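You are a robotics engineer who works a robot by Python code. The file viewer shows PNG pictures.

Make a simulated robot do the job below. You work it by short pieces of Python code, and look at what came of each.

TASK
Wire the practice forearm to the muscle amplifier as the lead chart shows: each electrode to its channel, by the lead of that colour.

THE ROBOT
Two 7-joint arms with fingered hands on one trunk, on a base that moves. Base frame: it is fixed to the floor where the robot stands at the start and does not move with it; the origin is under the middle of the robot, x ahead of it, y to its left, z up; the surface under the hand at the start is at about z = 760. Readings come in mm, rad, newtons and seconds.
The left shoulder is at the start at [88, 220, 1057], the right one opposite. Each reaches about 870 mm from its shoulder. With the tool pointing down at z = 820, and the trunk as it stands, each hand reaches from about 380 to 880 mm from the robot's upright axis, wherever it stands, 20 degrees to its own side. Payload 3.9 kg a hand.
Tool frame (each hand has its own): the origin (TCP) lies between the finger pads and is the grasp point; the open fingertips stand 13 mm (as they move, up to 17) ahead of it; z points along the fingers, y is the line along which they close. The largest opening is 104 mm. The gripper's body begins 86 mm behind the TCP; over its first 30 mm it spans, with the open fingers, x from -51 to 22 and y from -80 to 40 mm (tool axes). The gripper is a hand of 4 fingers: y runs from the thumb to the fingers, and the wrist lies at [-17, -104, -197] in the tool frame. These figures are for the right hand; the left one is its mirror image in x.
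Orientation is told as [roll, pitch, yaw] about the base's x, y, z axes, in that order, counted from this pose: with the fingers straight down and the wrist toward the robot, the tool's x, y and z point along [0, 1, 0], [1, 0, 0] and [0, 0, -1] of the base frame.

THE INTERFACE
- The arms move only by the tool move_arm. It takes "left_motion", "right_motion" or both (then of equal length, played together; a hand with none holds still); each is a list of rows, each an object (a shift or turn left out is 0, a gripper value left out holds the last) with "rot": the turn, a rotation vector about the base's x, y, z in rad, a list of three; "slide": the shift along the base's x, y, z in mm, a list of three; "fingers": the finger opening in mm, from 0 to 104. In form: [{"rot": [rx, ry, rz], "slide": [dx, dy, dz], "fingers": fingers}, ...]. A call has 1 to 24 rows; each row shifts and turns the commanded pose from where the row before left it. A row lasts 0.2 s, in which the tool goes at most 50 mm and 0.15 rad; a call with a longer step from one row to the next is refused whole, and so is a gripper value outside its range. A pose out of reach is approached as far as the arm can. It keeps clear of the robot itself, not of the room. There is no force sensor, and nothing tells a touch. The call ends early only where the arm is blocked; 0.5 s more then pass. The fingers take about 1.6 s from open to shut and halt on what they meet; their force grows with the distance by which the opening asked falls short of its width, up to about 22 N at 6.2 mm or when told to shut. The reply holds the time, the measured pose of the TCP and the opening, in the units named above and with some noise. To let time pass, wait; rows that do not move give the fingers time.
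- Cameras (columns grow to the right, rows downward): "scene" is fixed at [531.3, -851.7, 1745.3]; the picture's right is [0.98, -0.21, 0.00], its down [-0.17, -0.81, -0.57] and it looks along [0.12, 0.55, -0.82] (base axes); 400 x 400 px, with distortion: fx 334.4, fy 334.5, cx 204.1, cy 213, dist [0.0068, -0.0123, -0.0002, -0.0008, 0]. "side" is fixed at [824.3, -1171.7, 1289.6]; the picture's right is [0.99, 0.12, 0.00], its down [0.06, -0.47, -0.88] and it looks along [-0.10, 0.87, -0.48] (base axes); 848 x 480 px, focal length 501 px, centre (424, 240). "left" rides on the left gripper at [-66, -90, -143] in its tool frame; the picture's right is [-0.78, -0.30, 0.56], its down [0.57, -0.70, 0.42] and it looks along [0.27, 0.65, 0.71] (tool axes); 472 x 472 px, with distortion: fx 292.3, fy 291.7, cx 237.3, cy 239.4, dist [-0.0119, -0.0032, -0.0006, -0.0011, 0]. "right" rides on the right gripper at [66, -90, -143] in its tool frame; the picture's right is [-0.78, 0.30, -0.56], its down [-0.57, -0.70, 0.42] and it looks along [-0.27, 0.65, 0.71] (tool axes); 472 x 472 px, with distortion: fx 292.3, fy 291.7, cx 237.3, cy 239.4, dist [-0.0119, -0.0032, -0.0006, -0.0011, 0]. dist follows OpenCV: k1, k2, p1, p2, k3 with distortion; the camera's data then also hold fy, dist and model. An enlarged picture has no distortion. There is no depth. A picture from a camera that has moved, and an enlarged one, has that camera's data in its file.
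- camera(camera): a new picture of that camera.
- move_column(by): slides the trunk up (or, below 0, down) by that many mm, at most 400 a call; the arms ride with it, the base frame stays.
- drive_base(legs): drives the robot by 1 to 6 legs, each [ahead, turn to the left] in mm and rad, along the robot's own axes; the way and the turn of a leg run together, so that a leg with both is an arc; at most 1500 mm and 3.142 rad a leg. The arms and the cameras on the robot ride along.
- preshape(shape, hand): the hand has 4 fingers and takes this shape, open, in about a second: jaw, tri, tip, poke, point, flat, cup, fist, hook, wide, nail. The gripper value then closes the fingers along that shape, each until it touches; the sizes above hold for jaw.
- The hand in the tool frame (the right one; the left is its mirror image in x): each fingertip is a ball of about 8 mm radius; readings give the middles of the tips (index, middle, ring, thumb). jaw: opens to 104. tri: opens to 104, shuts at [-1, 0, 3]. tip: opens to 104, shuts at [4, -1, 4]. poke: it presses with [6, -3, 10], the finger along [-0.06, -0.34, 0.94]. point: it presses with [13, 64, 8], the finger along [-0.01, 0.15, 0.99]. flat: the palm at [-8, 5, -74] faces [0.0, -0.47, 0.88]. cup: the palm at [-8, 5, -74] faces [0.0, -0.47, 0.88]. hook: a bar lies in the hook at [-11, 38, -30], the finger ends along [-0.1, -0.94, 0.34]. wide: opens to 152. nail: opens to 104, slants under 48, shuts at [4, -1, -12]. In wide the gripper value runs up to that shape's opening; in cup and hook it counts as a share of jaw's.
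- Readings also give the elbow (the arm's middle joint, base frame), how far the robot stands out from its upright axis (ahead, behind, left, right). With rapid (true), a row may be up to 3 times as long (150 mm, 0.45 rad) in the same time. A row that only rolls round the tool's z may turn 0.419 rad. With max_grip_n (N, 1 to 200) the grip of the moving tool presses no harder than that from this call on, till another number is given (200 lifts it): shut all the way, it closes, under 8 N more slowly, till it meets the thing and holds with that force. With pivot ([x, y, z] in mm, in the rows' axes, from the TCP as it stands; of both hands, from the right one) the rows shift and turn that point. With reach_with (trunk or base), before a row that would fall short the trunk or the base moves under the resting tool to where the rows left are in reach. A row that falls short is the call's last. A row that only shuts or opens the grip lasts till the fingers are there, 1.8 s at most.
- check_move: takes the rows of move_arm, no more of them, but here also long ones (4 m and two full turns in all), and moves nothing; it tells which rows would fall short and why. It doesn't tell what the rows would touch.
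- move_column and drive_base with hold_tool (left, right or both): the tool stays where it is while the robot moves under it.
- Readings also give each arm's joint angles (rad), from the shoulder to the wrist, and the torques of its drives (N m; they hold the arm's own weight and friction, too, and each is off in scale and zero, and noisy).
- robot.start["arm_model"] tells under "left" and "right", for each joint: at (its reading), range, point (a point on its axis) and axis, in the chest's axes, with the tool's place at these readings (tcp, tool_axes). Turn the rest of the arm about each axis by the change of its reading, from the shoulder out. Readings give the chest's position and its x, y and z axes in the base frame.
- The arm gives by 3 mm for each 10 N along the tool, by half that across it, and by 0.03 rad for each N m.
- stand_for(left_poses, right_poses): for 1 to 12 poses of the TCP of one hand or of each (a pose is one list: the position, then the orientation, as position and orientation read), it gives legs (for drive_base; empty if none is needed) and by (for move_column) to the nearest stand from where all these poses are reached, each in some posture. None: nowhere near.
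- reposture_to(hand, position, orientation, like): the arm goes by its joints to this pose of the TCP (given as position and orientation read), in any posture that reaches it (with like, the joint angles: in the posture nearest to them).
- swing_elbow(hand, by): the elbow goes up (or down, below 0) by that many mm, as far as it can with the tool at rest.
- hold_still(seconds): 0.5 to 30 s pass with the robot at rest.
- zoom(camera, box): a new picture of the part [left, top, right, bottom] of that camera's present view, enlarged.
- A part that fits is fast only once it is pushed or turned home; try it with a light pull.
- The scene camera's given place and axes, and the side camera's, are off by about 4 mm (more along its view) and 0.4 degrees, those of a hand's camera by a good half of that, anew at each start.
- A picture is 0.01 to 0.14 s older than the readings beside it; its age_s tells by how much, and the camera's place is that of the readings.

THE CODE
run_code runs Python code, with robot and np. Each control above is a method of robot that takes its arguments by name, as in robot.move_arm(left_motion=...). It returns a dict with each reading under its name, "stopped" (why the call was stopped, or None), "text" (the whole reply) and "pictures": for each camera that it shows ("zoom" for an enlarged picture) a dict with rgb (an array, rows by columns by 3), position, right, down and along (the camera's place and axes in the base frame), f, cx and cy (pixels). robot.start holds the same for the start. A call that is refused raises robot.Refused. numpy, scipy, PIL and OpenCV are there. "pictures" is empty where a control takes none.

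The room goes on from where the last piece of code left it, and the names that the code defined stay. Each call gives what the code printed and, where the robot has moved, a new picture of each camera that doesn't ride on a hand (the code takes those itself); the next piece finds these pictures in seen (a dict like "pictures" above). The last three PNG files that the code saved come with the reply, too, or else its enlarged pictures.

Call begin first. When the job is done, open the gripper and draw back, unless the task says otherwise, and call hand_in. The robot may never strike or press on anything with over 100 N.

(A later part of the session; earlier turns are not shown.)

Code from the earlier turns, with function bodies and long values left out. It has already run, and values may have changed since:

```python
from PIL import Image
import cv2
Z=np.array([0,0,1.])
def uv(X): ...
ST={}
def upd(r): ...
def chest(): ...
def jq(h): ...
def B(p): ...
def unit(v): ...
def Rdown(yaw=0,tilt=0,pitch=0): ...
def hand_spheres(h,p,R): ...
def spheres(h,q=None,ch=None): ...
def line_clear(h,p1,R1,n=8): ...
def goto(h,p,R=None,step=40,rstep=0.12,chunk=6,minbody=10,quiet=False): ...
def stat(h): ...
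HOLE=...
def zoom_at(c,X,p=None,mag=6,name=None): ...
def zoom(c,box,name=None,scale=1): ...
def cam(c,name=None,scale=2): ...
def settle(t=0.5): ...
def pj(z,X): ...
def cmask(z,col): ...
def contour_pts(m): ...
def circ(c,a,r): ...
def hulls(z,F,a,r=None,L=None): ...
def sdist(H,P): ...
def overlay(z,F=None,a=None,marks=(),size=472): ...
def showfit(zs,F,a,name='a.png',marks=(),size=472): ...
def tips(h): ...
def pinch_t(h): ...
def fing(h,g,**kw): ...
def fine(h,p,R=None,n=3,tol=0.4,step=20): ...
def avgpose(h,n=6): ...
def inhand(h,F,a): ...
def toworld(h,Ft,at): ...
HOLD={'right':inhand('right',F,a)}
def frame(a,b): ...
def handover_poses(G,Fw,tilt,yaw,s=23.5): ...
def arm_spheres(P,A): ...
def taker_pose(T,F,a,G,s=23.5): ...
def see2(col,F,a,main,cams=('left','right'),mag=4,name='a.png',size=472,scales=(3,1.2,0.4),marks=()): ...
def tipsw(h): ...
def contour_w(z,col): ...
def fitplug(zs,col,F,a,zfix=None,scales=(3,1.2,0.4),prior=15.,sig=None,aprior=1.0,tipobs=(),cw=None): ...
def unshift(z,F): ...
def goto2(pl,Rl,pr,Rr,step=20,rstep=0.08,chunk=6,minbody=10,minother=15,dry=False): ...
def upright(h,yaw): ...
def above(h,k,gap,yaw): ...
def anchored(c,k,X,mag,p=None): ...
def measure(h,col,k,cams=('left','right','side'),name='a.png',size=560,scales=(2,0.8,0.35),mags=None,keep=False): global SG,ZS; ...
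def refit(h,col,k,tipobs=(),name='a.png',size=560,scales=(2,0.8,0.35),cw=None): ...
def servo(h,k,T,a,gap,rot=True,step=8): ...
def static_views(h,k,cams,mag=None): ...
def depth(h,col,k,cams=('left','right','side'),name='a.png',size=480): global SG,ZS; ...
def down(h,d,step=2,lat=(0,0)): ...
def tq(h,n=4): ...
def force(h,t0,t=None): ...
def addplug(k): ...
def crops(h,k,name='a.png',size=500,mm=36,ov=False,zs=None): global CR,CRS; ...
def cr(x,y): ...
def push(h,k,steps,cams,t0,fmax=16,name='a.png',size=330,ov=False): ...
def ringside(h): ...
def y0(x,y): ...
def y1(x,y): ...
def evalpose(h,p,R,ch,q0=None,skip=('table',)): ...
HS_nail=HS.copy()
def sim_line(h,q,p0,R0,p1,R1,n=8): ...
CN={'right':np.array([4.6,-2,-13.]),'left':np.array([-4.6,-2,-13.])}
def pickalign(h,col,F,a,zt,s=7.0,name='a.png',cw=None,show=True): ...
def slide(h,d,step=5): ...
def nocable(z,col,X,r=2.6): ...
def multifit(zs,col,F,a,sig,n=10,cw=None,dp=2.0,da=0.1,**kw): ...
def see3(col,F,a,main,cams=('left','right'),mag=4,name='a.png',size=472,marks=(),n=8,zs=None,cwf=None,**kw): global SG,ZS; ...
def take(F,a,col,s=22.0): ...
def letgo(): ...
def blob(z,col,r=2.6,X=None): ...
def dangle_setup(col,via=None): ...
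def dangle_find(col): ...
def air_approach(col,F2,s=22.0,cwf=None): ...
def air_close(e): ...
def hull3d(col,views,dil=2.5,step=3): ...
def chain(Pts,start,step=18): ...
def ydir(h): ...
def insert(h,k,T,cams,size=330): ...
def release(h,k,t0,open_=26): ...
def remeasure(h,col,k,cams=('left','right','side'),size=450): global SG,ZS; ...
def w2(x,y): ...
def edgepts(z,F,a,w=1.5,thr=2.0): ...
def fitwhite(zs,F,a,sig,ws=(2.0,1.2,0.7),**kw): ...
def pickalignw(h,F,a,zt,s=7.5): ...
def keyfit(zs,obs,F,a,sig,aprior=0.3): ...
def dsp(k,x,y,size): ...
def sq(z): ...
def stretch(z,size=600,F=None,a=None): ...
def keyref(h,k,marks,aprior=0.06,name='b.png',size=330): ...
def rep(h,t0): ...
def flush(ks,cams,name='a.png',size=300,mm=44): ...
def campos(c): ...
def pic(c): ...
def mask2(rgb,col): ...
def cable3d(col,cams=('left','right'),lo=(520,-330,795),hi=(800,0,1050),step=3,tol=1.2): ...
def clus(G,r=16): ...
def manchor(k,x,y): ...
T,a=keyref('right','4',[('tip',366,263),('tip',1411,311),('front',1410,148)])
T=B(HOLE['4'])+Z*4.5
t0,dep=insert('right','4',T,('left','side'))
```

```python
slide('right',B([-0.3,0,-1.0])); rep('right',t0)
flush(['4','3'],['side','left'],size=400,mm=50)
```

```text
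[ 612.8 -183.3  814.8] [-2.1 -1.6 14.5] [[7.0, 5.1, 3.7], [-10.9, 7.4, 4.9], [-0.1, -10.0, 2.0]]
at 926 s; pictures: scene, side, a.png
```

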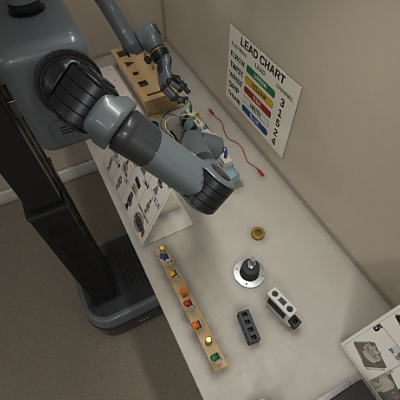

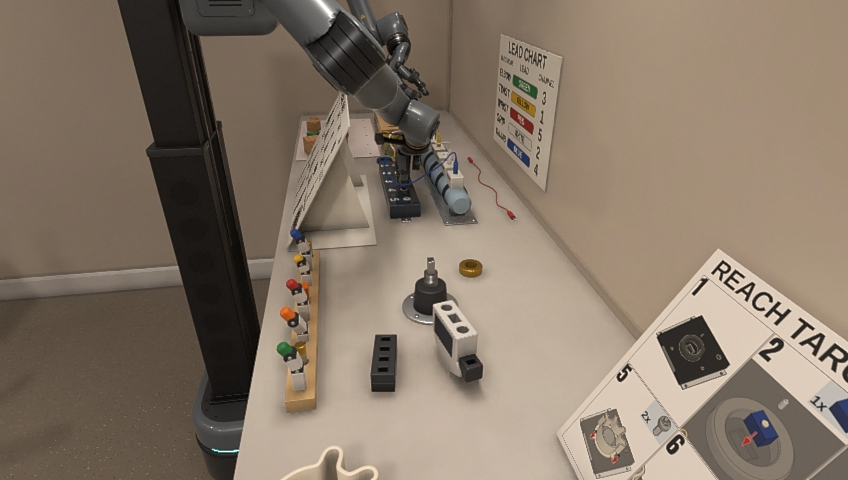

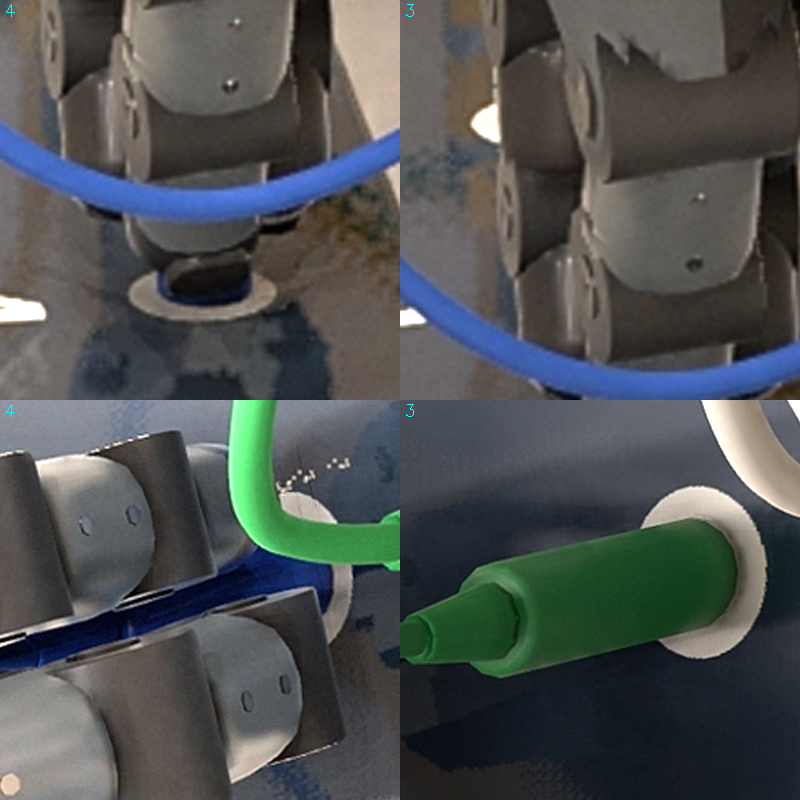

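```python
release('right','4',t0,24)
t1=tq('right')
slide('right',B([8,0,25])); rep('right',t1)
slide('right',B([14,0,35])); rep('right',t1)
cam('right','r.png')
slide('right',B([5,0,60])); rep('right',t1)
addplug('4'); stat('right')
flush(['4','3','THUMB'],['side','left','right'],size=300)
cam('right','r2.png')
```

```text
unloaded [-0.73 -1.05  4.13] pull [ 0.11  0.22 -6.83] z 816.1
[ 619.3 -182.9  841.4] [-0.1  0.2 -1. ] [[9.2, 21.2, 4.0], [-11.3, 20.7, 4.4], [-0.6, -20.3, 2.8]]
[ 632.6 -182.6  877.3] [-0.2  1.5 -2.8] [[9.2, 21.2, 4.0], [-11.3, 20.7, 4.4], [-0.6, -20.3, 2.8]]
[ 639.2 -184.3  936.9] [-0.5  1.9 -3.8] [[9.2, 21.2, 4.0], [-11.3, 20.7, 4.4], [-0.6, -20.3, 2.8]]
right uvz [ 639.15 -184.34  936.9 ] z [-0.07  0.08 -0.99] y [0.04 1.   0.08] q [ 0.8   0.95 -1.33  2.08  1.33 -0.66 -0.38] grip 23.1 {'body': ('sign', 70), 'fing': ('pGRIP', 55), 'other': 90}
Traceback (most recent call last):
  File "code161", line 8, in <module>
    flush(['4','3','THUMB'],['side','left','right'],size=300)
    ~~~~~^^^^^^^^^^^^^^^^^^^^^^^^^^^^^^^^^^^^^^^^^^^^^^^^^^^^
  File "code124", line 14, in flush
    q=pj(z,X+Z*12); s=z['f']/d
TypeError: 'NoneType' object is not subscriptable
at 943 s; pictures: scene, side, r.png
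```

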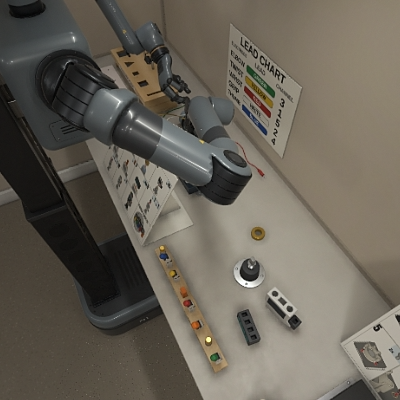

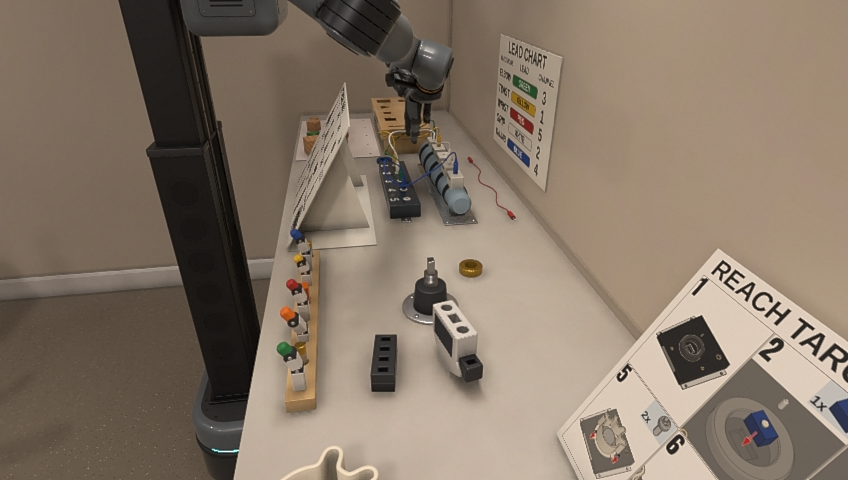

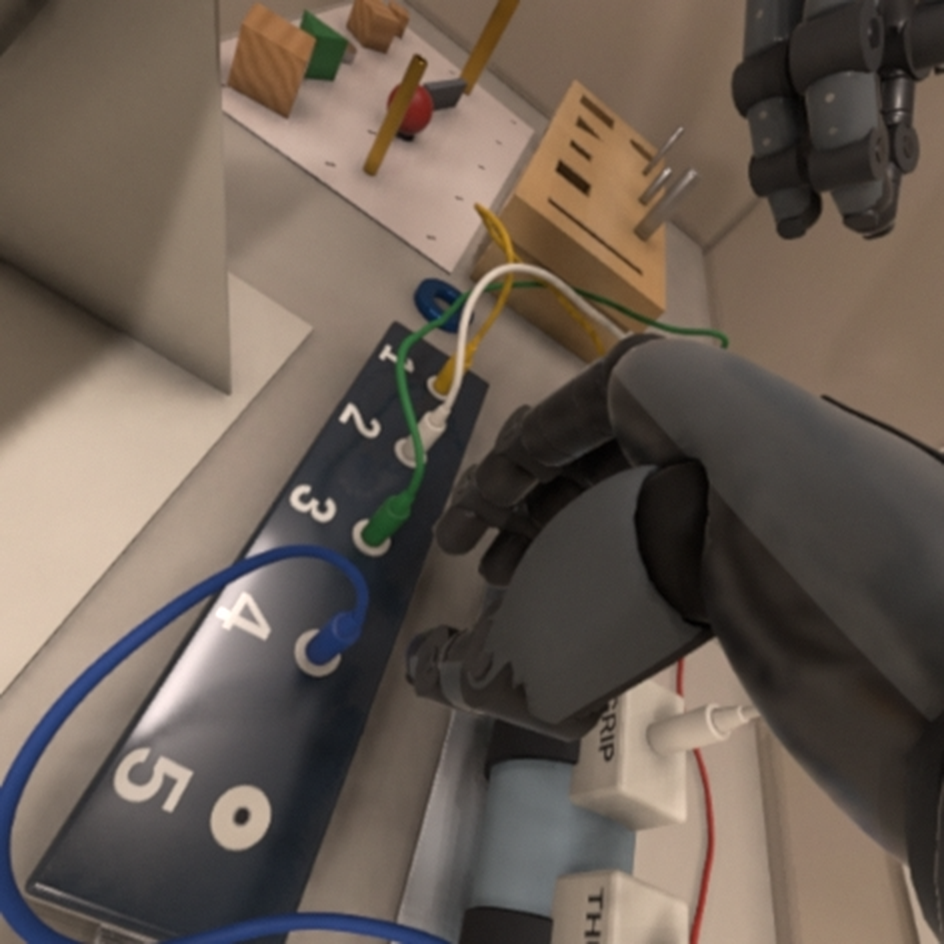

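```python
_flush=flush
def flush(ks,cams,name='a.png',size=300,mm=44):
    rows=[]
    for c in cams:
        ims=[]; cp=campos(c)
        for k in ks:
            X=B(HOLE[k]); d=np.linalg.norm(X-cp)
            try: z=zoom_at(c,X+Z*12,None,6 if d>250 else 4)
            except Exception: z=None
            if z is None:
                ims.append(np.zeros((size,size,3),np.uint8)); continue
            q=pj(z,X+Z*12); s=z['f']/d
            kk=size/(mm*s)
            M=np.array([[kk,0,size/2-kk*q[0]],[0,kk,size/2-kk*q[1]]],np.float32)
            g=cv2.warpAffine(z['rgb'],M,(size,size),flags=cv2.INTER_CUBIC).astype(np.float32)
            g=np.clip(g*(250/max(60,np.percentile(g,99.5))),0,255).astype(np.uint8)
            cv2.putText(g,k,(4,16),cv2.FONT_HERSHEY_SIMPLEX,0.55,(0,255,255),1)
            ims.append(g)
        rows.append(np.hstack(ims))
    Image.fromarray(np.vstack(rows)).save(name)
flush(['4','3','THUMB','WRIST'],['side','left','right'],size=300)
cam('left','l.png')
z=zoom_at('side',B([670,-180,850]),None,4); Image.fromarray(z['rgb']).save('b.png')
```

```text
at 943 s; pictures: a.png, l.png, b.png
```

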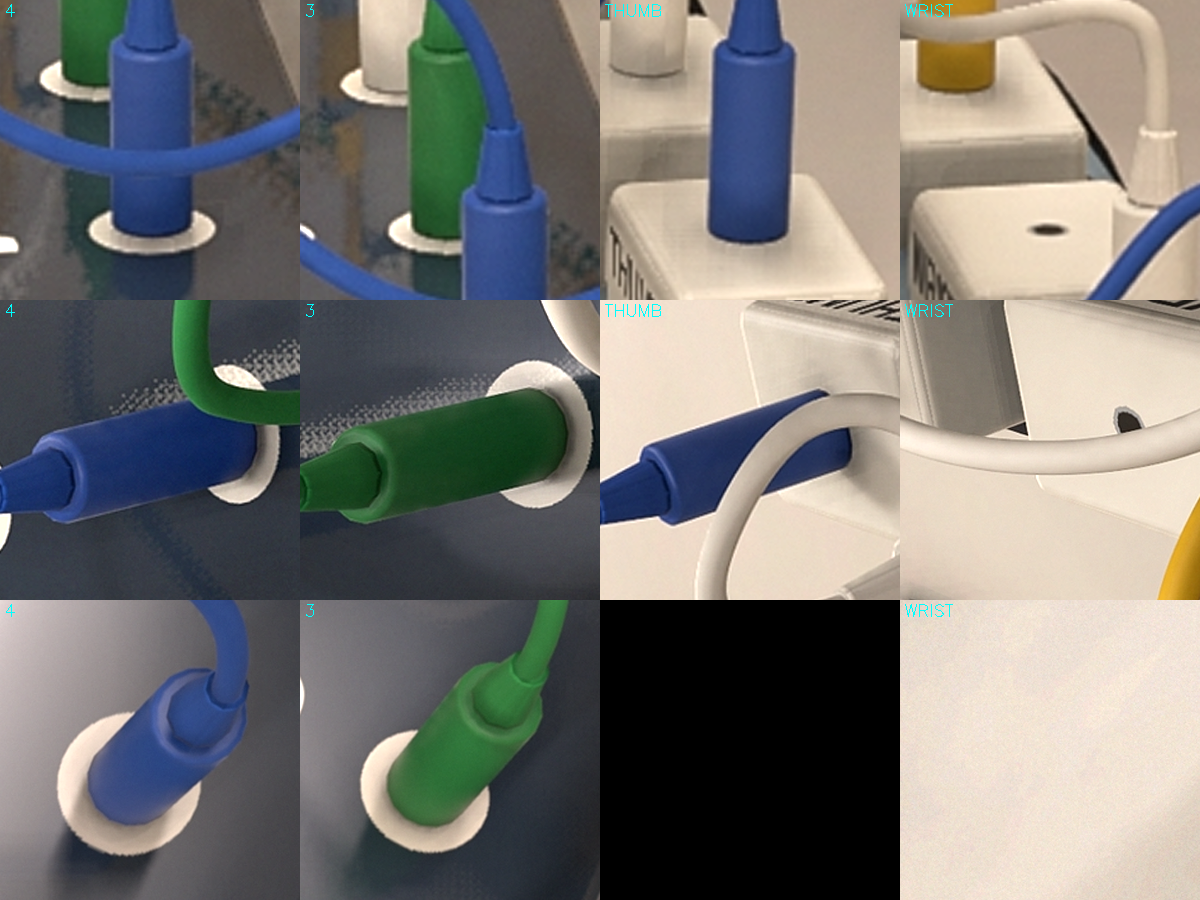

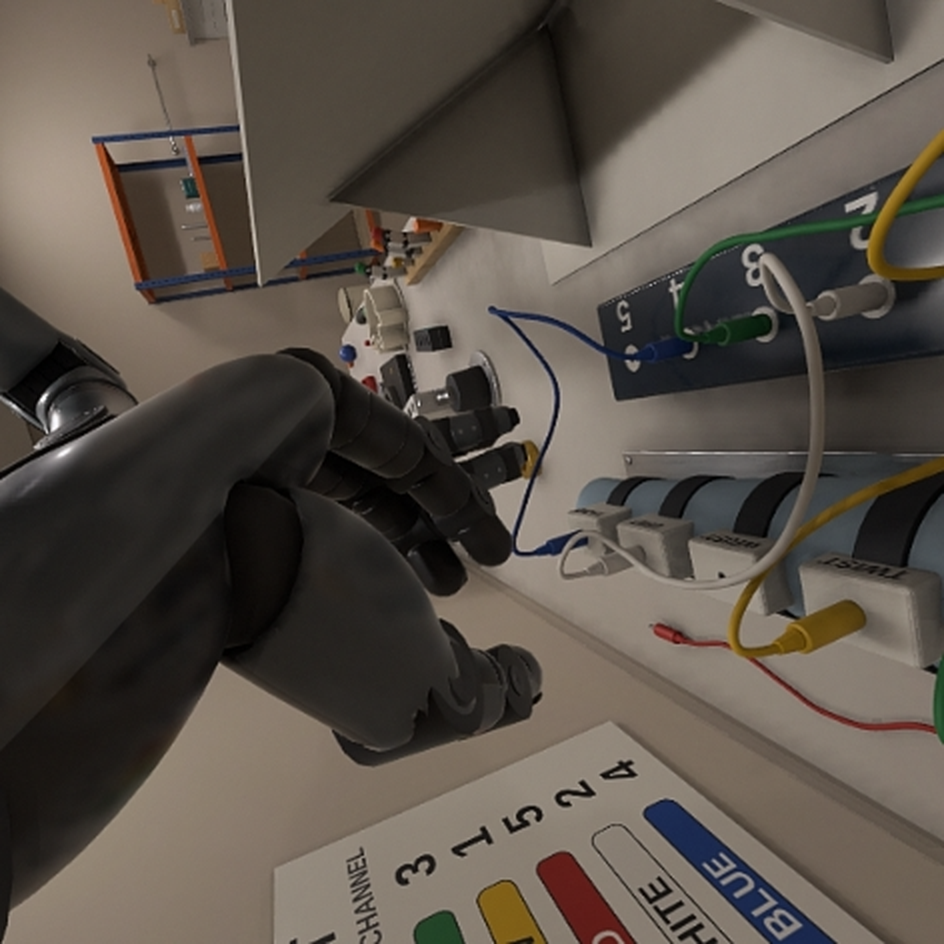

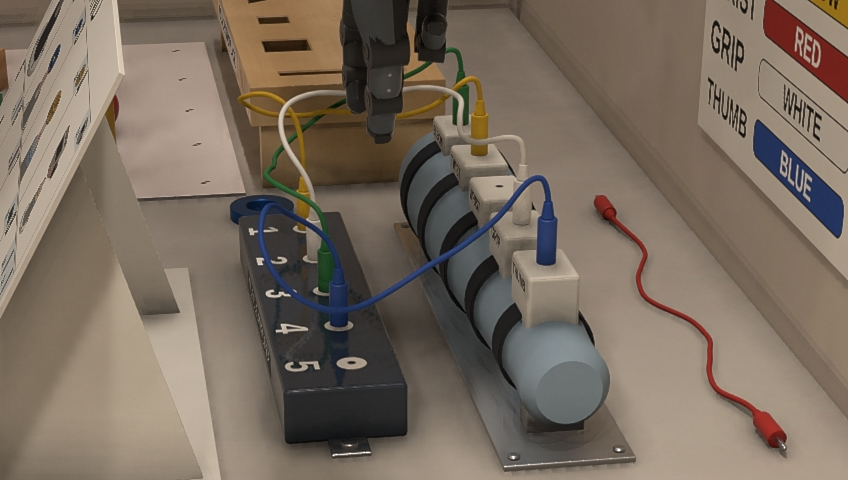

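```python
print(line_clear('left',B([765,-10,1160]),Rdown(-60,20)))
goto('left',B([765,-10,1160]),Rdown(-60,20),step=25,rstep=0.12)
goto('right',B([660,-250,1030]),Rdown(75,10),step=25,rstep=0.1)
goto('right',B([770,-400,1000]),Rdown(20,10),step=25,rstep=0.1)
upd(robot.preshape(shape='nail',hand='right')); fing('right',22); HS=HS_nail
upd(robot.move_column(by=-50))
stat('left')
F=B([858.4,-327,765.7]); a=B([0,-1,0])
R=Rdown(-12,0)
ph=F-a*7.5+Z*3.3-R@CN['right']
print(uv(ph), line_clear('right',ph+Z*70,R))
ch=chest()
print(evalpose('right',ph,R,ch,jq('right')))
```

```text
{'ok': True, 'mg': 0.08, 'body': ('sign', 124), 'fing': ('pTWIST', 84), 'other': 130}
left uvz [ 764.08  -12.05 1161.6 ] z [ 0.29  0.17 -0.94] y [ 0.5  -0.87  0.  ] q [ 1.81  1.63 -1.97  2.4   1.11 -0.54  0.25] grip 26.4 {'body': ('wall', 150), 'fing': ('wall', 129), 'other': 236}
right uvz [ 658.03 -250.53 1029.7 ] z [-0.16  0.05 -0.99] y [0.25 0.97 0.  ] q [ 0.88  1.23 -1.17  2.25  1.54 -0.78 -0.19] grip 23.1 {'body': ('sign', 157), 'fing': ('pTHUMB', 111), 'other': 190}
right uvz [ 771.29 -401.94 1000.1 ] z [-0.06  0.16 -0.99] y [0.94 0.34 0.  ] q [ 0.59  1.4  -1.07  2.1   0.88 -0.58  0.81] grip 23.1 {'body': ('wall', 121), 'fing': ('wall', 113), 'other': 324}
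left uvz [ 764.92  -11.67 1112.8 ] z [ 0.3   0.17 -0.94] y [ 0.5  -0.87  0.  ] q [ 1.76  1.63 -1.92  2.4   1.09 -0.55  0.25] grip 26.4 {'body': ('wall', 150), 'fing': ('chart', 125), 'other': 338}
[ 859.4  -324.42  756.  ] {'ok': True, 'mg': 0.46, 'body': ('pTHUMB', 30), 'fing': ('chart', 12), 'other': 200}
True [ 0.58  0.49 -1.14  1.2   0.1  -0.89  1.43] 0.9 [(-7, 'pTHUMB', 24), (16, 'wall', 1), (21, 'elec', 24), (23, 'sign', 26)]
[ 0.58  0.49 -1.14  1.2   0.1  -0.89  1.43]
at 955 s; pictures: scene, side
```

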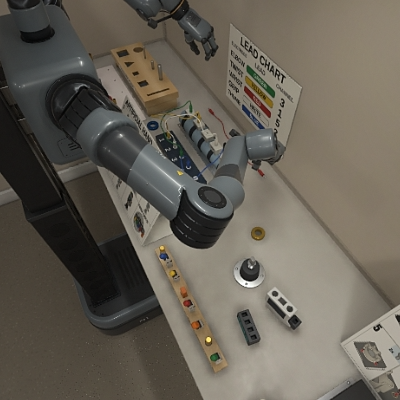

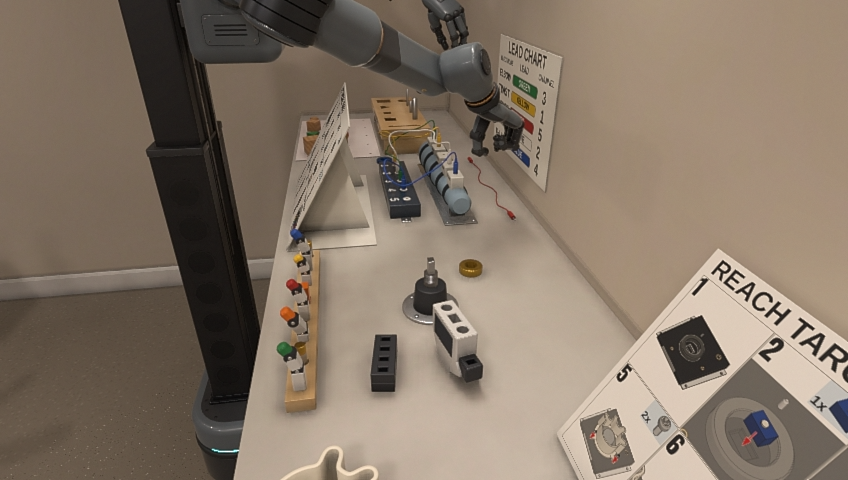

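```python
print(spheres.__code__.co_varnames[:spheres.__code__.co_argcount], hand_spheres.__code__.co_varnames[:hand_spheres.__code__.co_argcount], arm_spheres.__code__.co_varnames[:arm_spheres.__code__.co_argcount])
print(np.round(np.array(HS_nail),0).tolist())
q=np.array([0.58,0.49,-1.14,1.2,0.1,-0.89,1.43])
try:
    S=spheres('right',q,ch)
    print(type(S), [np.shape(s) for s in S] if isinstance(S,tuple) else np.shape(S))
except Exception as e: print(e)
```

```text
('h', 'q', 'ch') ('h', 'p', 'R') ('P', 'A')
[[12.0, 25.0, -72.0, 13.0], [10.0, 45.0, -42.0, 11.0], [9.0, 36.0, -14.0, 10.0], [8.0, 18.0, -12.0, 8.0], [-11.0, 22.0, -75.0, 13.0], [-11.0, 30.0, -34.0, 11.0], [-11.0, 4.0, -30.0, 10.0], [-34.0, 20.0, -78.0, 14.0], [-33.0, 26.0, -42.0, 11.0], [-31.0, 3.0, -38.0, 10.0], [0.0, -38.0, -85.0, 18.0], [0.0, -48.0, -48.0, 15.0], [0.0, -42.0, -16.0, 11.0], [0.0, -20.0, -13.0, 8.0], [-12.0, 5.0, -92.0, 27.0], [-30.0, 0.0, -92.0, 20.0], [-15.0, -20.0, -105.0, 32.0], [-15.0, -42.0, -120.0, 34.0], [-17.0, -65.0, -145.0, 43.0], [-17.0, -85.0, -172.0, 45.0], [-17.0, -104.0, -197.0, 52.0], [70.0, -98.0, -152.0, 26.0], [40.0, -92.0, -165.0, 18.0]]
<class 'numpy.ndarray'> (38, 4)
at 955 s; pictures: none, as the robot has not moved
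```

```python
def uvs(S): 
    return np.array([np.r_[uv(s[:3]),s[3]] for s in S])
def segd(P,A_,B_):
    A_=np.array(A_,float);B_=np.array(B_,float)
    t=np.clip(((P-A_)@(B_-A_))/((B_-A_)@(B_-A_)),0,1)
    return np.linalg.norm(P-(A_+t[:,None]*(B_-A_)),axis=1)
for yaw in (-35,-25,-12,0,10,20):
    R=Rdown(yaw,0)
    ph=F-a*7.5+Z*3.3-R@CN['right']
    q=evalpose('right',ph,R,ch,jq('right'))
    S=uvs(spheres('right',q,ch))
    d=segd(S[:,:3],(731.2,-252.9,858),(731.2,-252.9,897))-S[:,3]-5.8
    i=np.argsort(d)[:3]
    print('   yaw',yaw,[(int(j),round(d[j]),np.round(S[j]).tolist()) for j in i])
```

```text
True [ 0.6   0.36 -1.1   1.09  0.07 -1.15  1.73] 0.76 [(-49, 'pTHUMB', 24), (-3, 'sign', 26), (16, 'elec', 24), (21, 'pGRIP', 24)]
   yaw -35 [(24, -23, [729.0, -264.0, 926.0, 48.0]), (20, 11, [762.0, -279.0, 953.0, 52.0]), (32, 15, [762.0, -278.0, 952.0, 48.0])]
True [ 0.59  0.42 -1.12  1.15  0.07 -1.04  1.6 ] 0.82 [(-31, 'pTHUMB', 24), (6, 'sign', 26), (15, 'elec', 24), (18, 'wall', 1)]
   yaw -25 [(24, -12, [723.0, -282.0, 925.0, 48.0]), (20, 17, [757.0, -296.0, 953.0, 52.0]), (32, 21, [756.0, -296.0, 952.0, 48.0])]
True [ 0.58  0.49 -1.14  1.2   0.1  -0.89  1.43] 0.9 [(-7, 'pTHUMB', 24), (16, 'wall', 1), (21, 'elec', 24), (23, 'sign', 26)]
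   yaw -12 [(24, 7, [720.0, -305.0, 926.0, 48.0]), (21, 19, [778.0, -236.0, 908.0, 26.0]), (22, 30, [778.0, -266.0, 921.0, 18.0])]
True [ 0.59  0.55 -1.16  1.22  0.18 -0.74  1.24] 0.95 [(-7, 'pTHUMB', 21), (16, 'wall', 1), (22, 'elec', 21), (26, 'forearm', 11)]
   yaw 0 [(21, 1, [762.0, -254.0, 908.0, 26.0]), (24, 26, [722.0, -326.0, 927.0, 48.0]), (22, 30, [768.0, -284.0, 921.0, 18.0])]
True [ 0.62  0.59 -1.19  1.23  0.28 -0.62  1.06] 0.99 [(-14, 'pTHUMB', 21), (17, 'wall', 1), (20, 'elec', 21), (28, 'chart', 1)]
   yaw 10 [(21, -1, [753.0, -272.0, 908.0, 26.0]), (22, 38, [764.0, -300.0, 921.0, 18.0]), (24, 41, [727.0, -342.0, 929.0, 48.0])]
True [ 0.66  0.63 -1.24  1.22  0.44 -0.51  0.83] 1.03 [(0, 'pTHUMB', 21), (20, 'wall', 1), (21, 'elec', 21), (24, 'chart', 7)]
   yaw 20 [(21, 10, [746.0, -291.0, 908.0, 26.0]), (22, 51, [762.0, -317.0, 921.0, 18.0]), (24, 55, [734.0, -355.0, 932.0, 48.0])]
at 955 s; pictures: none, as the robot has not moved
```

```python
for yaw,tilt in ((-12,8),(-15,8),(-12,12),(-15,12),(-18,12)):
    R=Rdown(yaw,tilt)
    ph=F-a*7.5+Z*3.3-R@CN['right']
    q=evalpose('right',ph,R,ch,jq('right'))
    S=uvs(spheres('right',q,ch))
    d=segd(S[:,:3],(731.2,-252.9,858),(731.2,-252.9,897))-S[:,3]-5.8
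    i=np.argsort(d)[:3]
    print('   ',yaw,tilt,np.round(uv(ph),1),[(int(j),round(d[j]),np.round(S[j]).tolist()) for j in i], 'low', np.round((S[:14,2]-S[:14,3]-760)[[3,6,9,13]],1))
```

```text
True [ 0.52  0.52 -1.08  1.22  0.11 -0.76  1.45] 0.93 [(5, 'pTHUMB', 21), (16, 'wall', 1), (25, 'forearm', 11), (27, 'chart', 1)]
    -12 8 [ 859.8 -322.6  755.5] [(21, 15, [774.0, -255.0, 916.0, 26.0]), (24, 26, [716.0, -328.0, 922.0, 48.0]), (22, 37, [773.0, -287.0, 924.0, 18.0])] low [ 0.5 13.6 18.8  0.4]
True [ 0.52  0.51 -1.07  1.22  0.08 -0.79  1.5 ] 0.91 [(8, 'pTHUMB', 21), (17, 'wall', 1), (23, 'sign', 27), (25, 'elec', 24)]
    -15 8 [ 859.6 -322.7  755.5] [(21, 18, [777.0, -251.0, 916.0, 26.0]), (24, 21, [715.0, -322.0, 921.0, 48.0]), (22, 36, [775.0, -283.0, 924.0, 18.0])] low [ 0.5 13.7 18.8  0.4]
True [ 0.5   0.53 -1.05  1.23  0.11 -0.69  1.45] 0.94 [(3, 'pTHUMB', 21), (17, 'wall', 1), (24, 'forearm', 11), (27, 'chart', 1)]
    -12 12 [ 860.  -321.7  755.3] [(21, 16, [772.0, -265.0, 919.0, 26.0]), (24, 36, [713.0, -338.0, 919.0, 48.0]), (22, 42, [771.0, -298.0, 925.0, 18.0])] low [ 0.8 12.4 16.1  0.1]
True [ 0.49  0.52 -1.04  1.23  0.08 -0.72  1.51] 0.92 [(6, 'pTHUMB', 21), (17, 'wall', 1), (24, 'forearm', 11), (24, 'sign', 27)]
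    -15 12 [ 859.9 -321.8  755.3] [(21, 17, [775.0, -261.0, 919.0, 26.0]), (24, 31, [712.0, -333.0, 918.0, 48.0]), (22, 40, [772.0, -293.0, 925.0, 18.0])] low [ 0.8 12.4 16.1  0.1]
True [ 0.49  0.51 -1.03  1.22  0.05 -0.76  1.56] 0.91 [(9, 'pTHUMB', 21), (18, 'wall', 1), (20, 'sign', 27), (24, 'forearm', 11)]
    -18 12 [ 859.7 -321.8  755.3] [(21, 20, [778.0, -257.0, 919.0, 26.0]), (24, 26, [710.0, -327.0, 918.0, 48.0]), (22, 39, [774.0, -289.0, 925.0, 18.0])] low [ 0.7 12.4 16.   0. ]
at 955 s; pictures: none, as the robot has not moved
```

```python
R=Rdown(-15,9)
ph=F-a*7.5+Z*3.3-R@CN['right']
goto('right',ph+B([-15,-30,90]),R,step=20,rstep=0.1)
goto('right',ph+B([-3,-5,45]),R,step=12,rstep=0.1)
settle(0.5)
r=see3('red',F,a,'right',cams=('right','side'))
print(uv(r[0]), uv(r[1]))
print(uv(np.array(ST['right_elbow'])))
z=zoom_at('side',B([790,-300,860]),None,3); Image.fromarray(z['rgb']).save('b.png')
```

```text
right uvz [ 844.87 -353.34  843.7 ] z [ 0.04  0.14 -0.99] y [ 0.97 -0.26 -0.  ] q [ 0.53  0.79 -1.05  1.63  0.24 -0.96  1.48] grip 23.3 {'body': ('pTHUMB', 57), 'fing': ('wall', 31), 'other': 224}
right uvz [ 856.48 -326.62  800.1 ] z [ 0.04  0.15 -0.99] y [ 0.97 -0.25  0.  ] q [ 0.55  0.64 -1.09  1.42  0.16 -0.88  1.51] grip 23.3 {'body': ('pTHUMB', 20), 'fing': ('chart', 15), 'other': 228}
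fit [ 858.75 -327.95  766.87] [ 0.02 -1.    0.02] [485, 119] [[0.0, -0.0], [0.8, 0.4]]
[ 858.75 -327.95  766.87] [ 0.02 -1.    0.02]
[ 476.11 -545.18 1093.5 ]
at 959 s; pictures: scene, side, a.png, b.png
```

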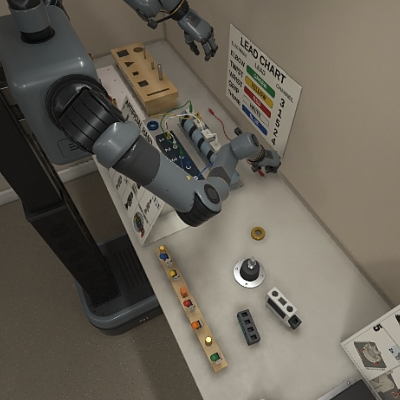

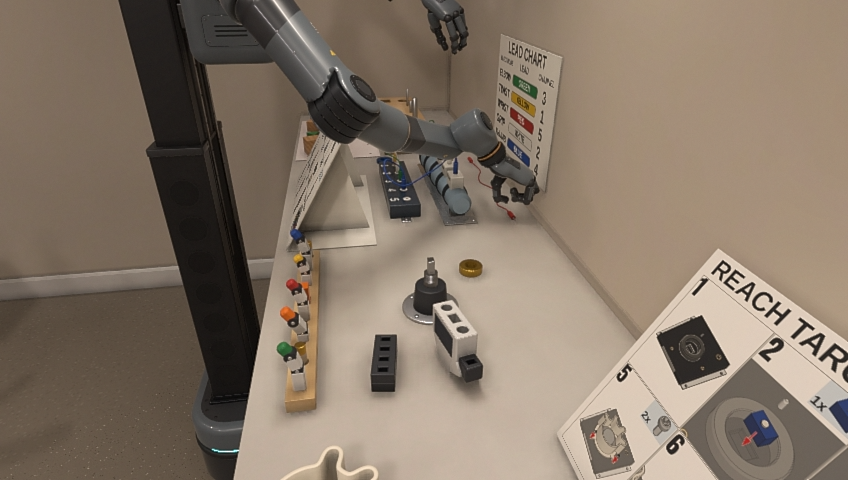

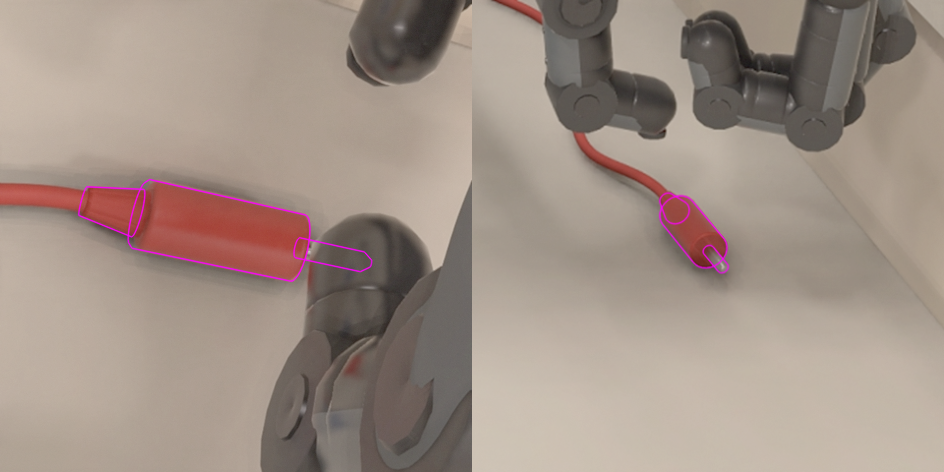

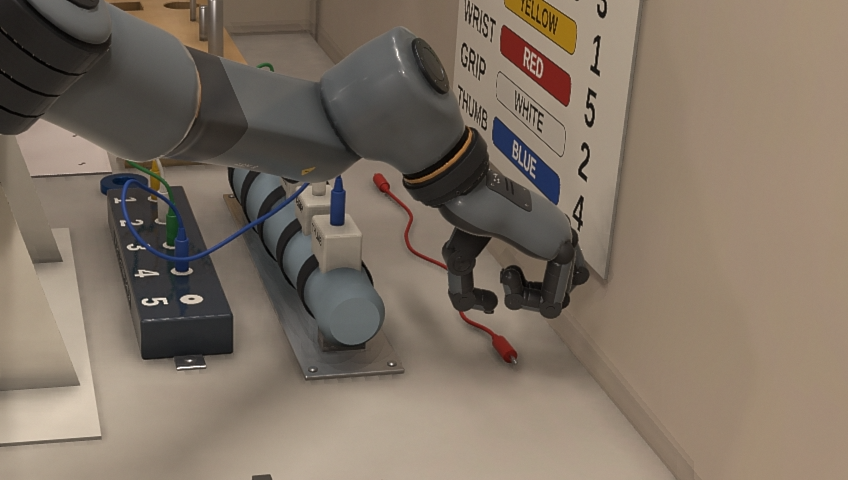

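```python
def trueclr():
    S=uvs(spheres('right',jq('right'),chest()))
    d=segd(S[:,:3],(731.2,-252.9,858),(731.2,-252.9,897))-S[:,3]-5.8
    i=np.argsort(d)[:2]
    print('  to THUMB plug',[(int(j),round(d[j])) for j in i])
upd(robot.swing_elbow(hand='right',by=30)); stat('right'); trueclr()
F=B([858.6,-327.4,765.7]); a=unit(B([0.02,-1,0]))
ph=F-a*7.5+Z*3.3-R@CN['right']
evalpose('right',ph,R,chest(),jq('right'))
goto('right',ph+Z*18,R,step=8,rstep=0.1,minbody=3)
settle(0.5); trueclr()
F,a,d=pickalign('right','red',F,a,761)
```

```text
right uvz [ 856.38 -326.28  800.5 ] z [ 0.04  0.15 -0.99] y [ 0.97 -0.25  0.  ] q [ 0.66  0.71 -1.27  1.44  0.21 -0.85  1.66] grip 23.3 {'body': ('pTHUMB', 20), 'fing': ('chart', 15), 'other': 227}
  to THUMB plug [(21, 47), (24, 56)]
True [ 0.64  0.6  -1.29  1.25  0.14 -0.75  1.7 ] 1.01 [(8, 'pTHUMB', 21), (17, 'wall', 1), (25, 'forearm', 11), (27, 'chart', 1)]
right uvz [ 860.22 -324.16  773.7 ] z [ 0.04  0.15 -0.99] y [ 0.96 -0.26  0.  ] q [ 0.64  0.64 -1.27  1.32  0.17 -0.8   1.67] grip 23.3 {'body': ('pTHUMB', 9), 'fing': ('chart', 16), 'other': 241}
  to THUMB plug [(21, 27), (24, 37)]
plug [ 860.51 -328.31  765.82] [ 0.03 -1.   -0.  ] [443] move [  1.19   0.06 -12.4 ]
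at 962 s; pictures: scene, side, a.png
```

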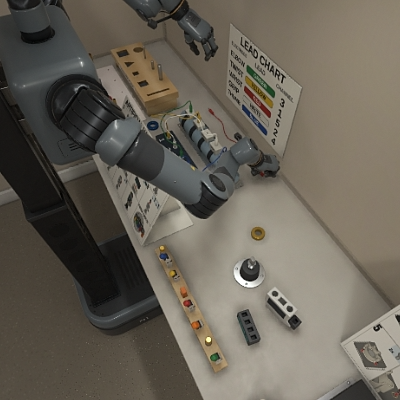

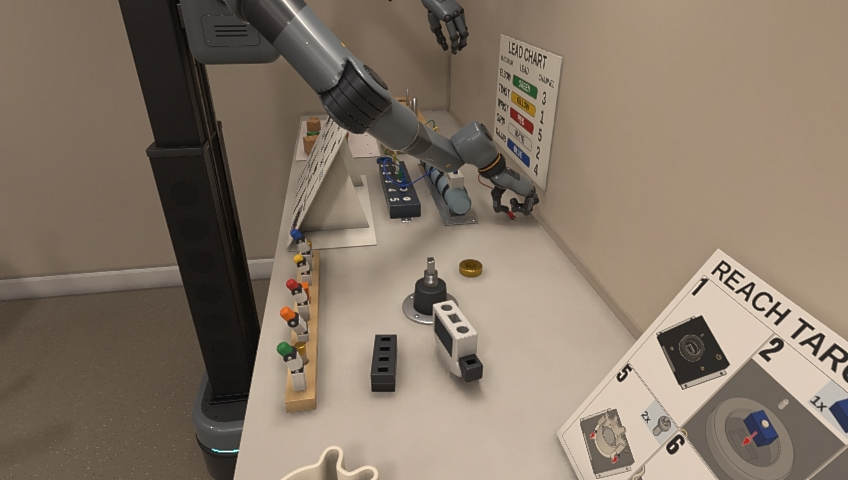

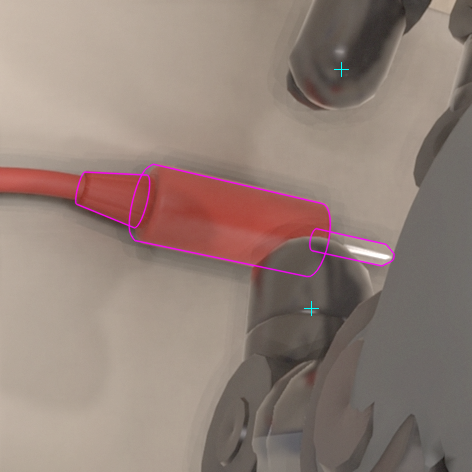

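```python
slide('right',d); settle(0.5); trueclr()
F,a,d=pickalign('right','red',F,a,755.2)
stat('right'); print(np.round(inhand('right',F,a)[0],1))
z=zoom_at('side',B([800,-300,830]),None,4); Image.fromarray(z['rgb']).save('b.png')
```

```text
to THUMB plug [(21, 23), (24, 34)]
plug [ 859.06 -326.82  765.87] [ 0.03 -1.   -0.  ] [467] move [-1.66  1.43 -5.1 ]
right uvz [ 861.77 -324.2   760.3 ] z [ 0.04  0.15 -0.99] y [ 0.96 -0.26  0.  ] q [ 0.65  0.61 -1.3   1.25  0.16 -0.76  1.7 ] grip 23.3 {'body': ('pTHUMB', 11), 'fing': ('table', 6), 'other': 250}
[-2.3 -1.9 -6. ]
at 964 s; pictures: scene, side, a.png, b.png
```

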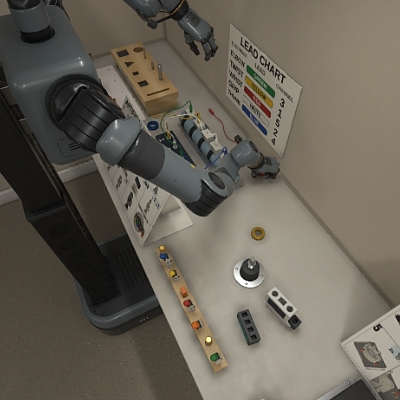

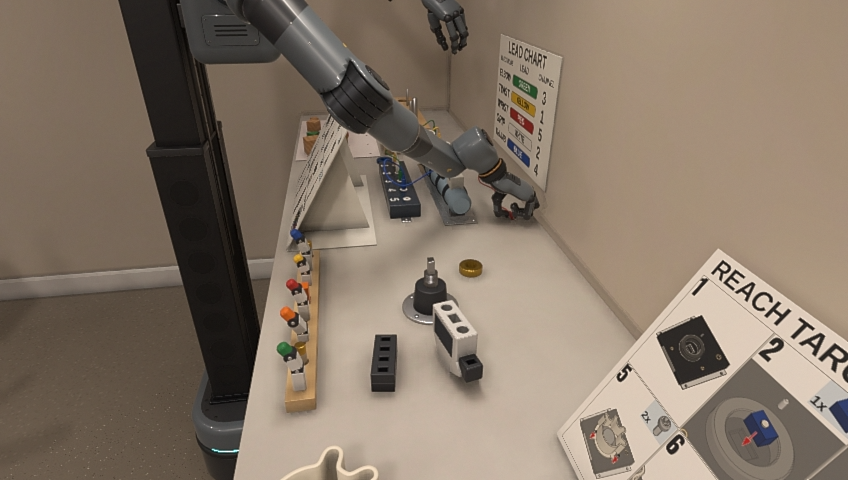

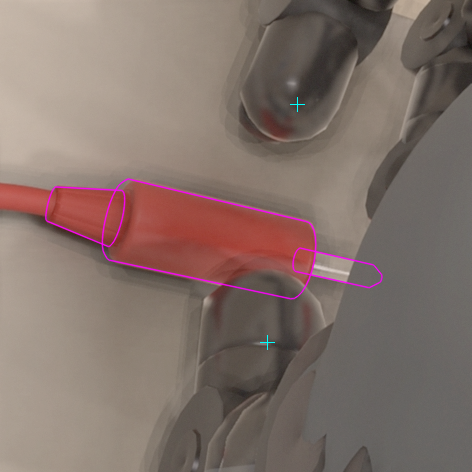

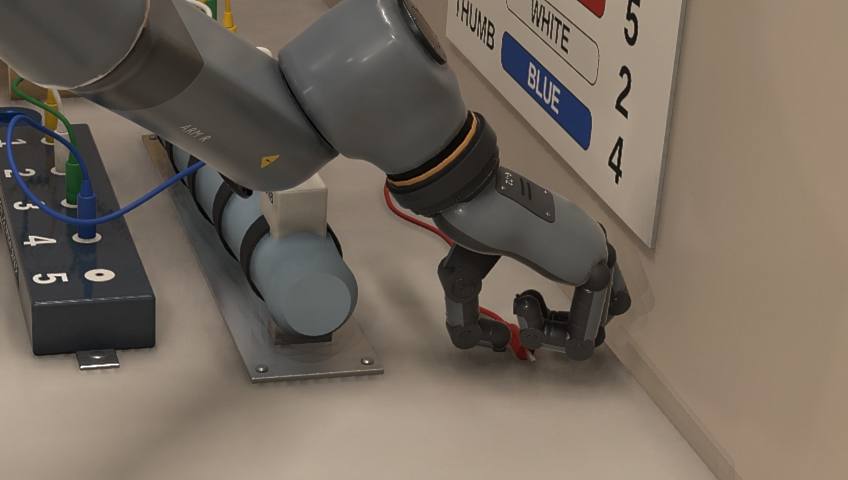

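```python
slide('right',d*np.array([1,1,0])); slide('right',-Z*5.4,2)
fing('right',0,max_grip_n=5)
slide('right',Z*32,8)
stat('right')
HOLD['right']=(np.array([-4.3,1.2,-9.0]),unit(np.array([-0.93,0.33,-0.15])))
F,a=toworld('right',*HOLD['right'])
F,a,_=see3('red',F,a,'right',cams=('right','side'))
print(inhand('right',F,a))
```

```text
right uvz [ 859.32 -322.97  786.2 ] z [ 0.04  0.15 -0.99] y [ 0.96 -0.26  0.  ] q [ 0.65  0.67 -1.27  1.37  0.19 -0.82  1.67] grip 5.7 {'body': ('pTHUMB', 14), 'fing': ('chart', 12), 'other': 232}
fit [ 860.58 -329.24  795.5 ] [ 0.12 -0.99  0.02] [459, 35] [[0.0, 0.0], [-0.5, -1.3]]
(array([ -4.19,   2.87, -10.08]), array([-0.91,  0.37, -0.16]))
at 970 s; pictures: scene, side, a.png
```

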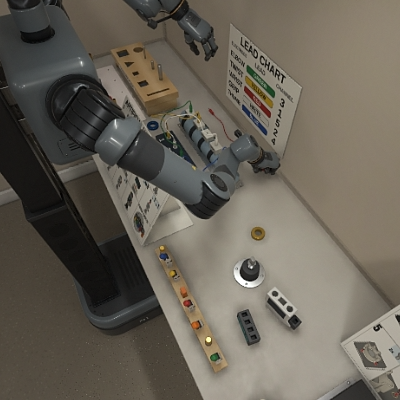

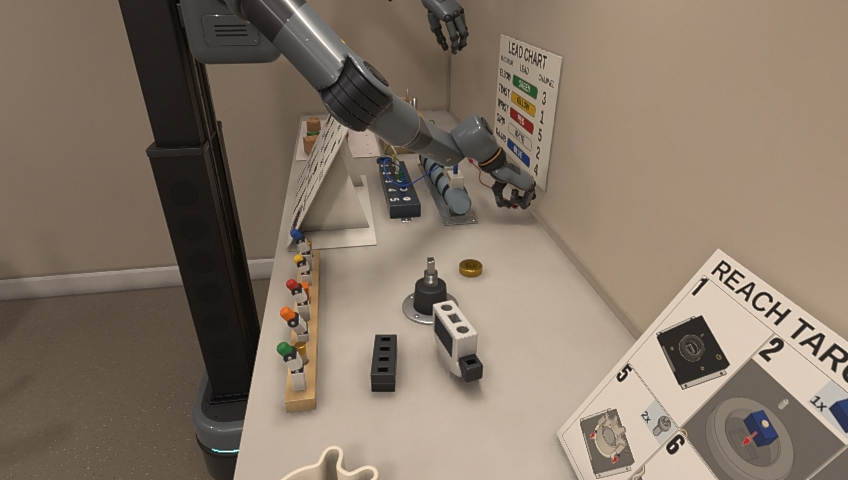

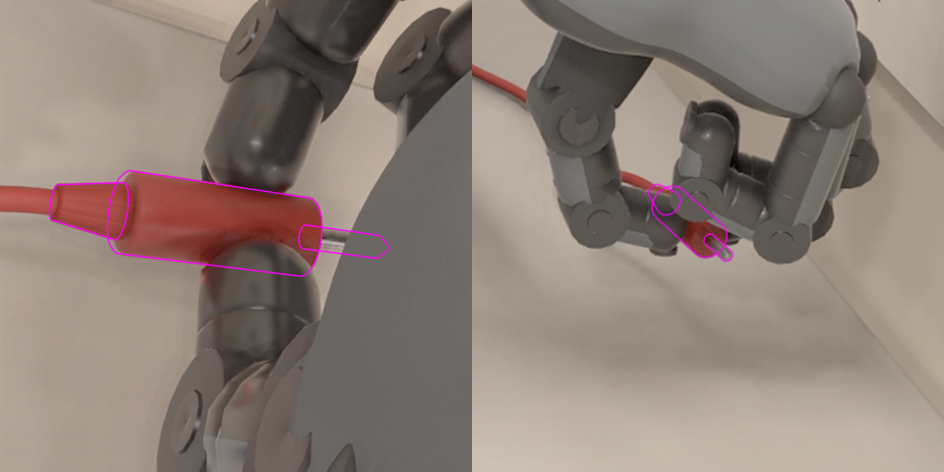

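```python
goto('right',B([850,-335,850]),Rdown(-13,9),step=14,rstep=0.1,minbody=5)
goto('right',B([838,-335,940]),Rdown(-9,5),step=22,rstep=0.1)
upd(robot.move_column(by=50))
goto('right',B([836,-335,1100]),Rdown(-5,5),step=25,rstep=0.1)
cam('scene','c1.png')
goto('right',B([834,-350,1195]),Rdown(0,10),step=25,rstep=0.1)
goto('right',B([820,-470,1190]),Rdown(20,10),step=20,rstep=0.1)
cam('right','r.png')
```

```text
right uvz [ 852.57 -333.29  851.  ] z [ 0.04  0.15 -0.99] y [ 0.97 -0.23  0.  ] q [ 0.68  0.83 -1.23  1.63  0.28 -0.92  1.6 ] grip 5.7 {'body': ('chart', 55), 'fing': ('chart', 22), 'other': 206}
right uvz [ 838.05 -335.95  941.7 ] z [ 0.01  0.09 -1.  ] y [ 0.99 -0.16  0.  ] q [ 0.79  1.   -1.19  1.9   0.46 -1.09  1.48] grip 5.6 {'body': ('chart', 64), 'fing': ('chart', 34), 'other': 172}
right uvz [ 835.28 -334.73 1099.6 ] z [ 0.01  0.09 -1.  ] y [ 1.   -0.08  0.  ] q [ 0.92  1.14 -1.08  2.08  0.72 -1.19  1.35] grip 5.2 {'body': ('wall', 66), 'fing': ('chart', 36), 'other': 181}
right uvz [ 835.74 -350.69 1194.1 ] z [-0.    0.17 -0.99] y [ 1. -0. -0.] q [ 0.98  1.29 -0.89  2.13  1.05 -1.17  1.18] grip 5.2 {'body': ('wall', 65), 'fing': ('wall', 41), 'other': 248}
right uvz [ 819.45 -471.65 1189.1 ] z [-0.06  0.17 -0.98] y [ 0.94  0.35 -0.  ] q [ 0.84  1.6  -0.76  1.99  1.66 -0.89  0.34] grip 5.2 {'body': ('wall', 71), 'fing': ('wall', 60), 'other': 396}
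at 980 s; pictures: scene, side, c1.png, r.png
```

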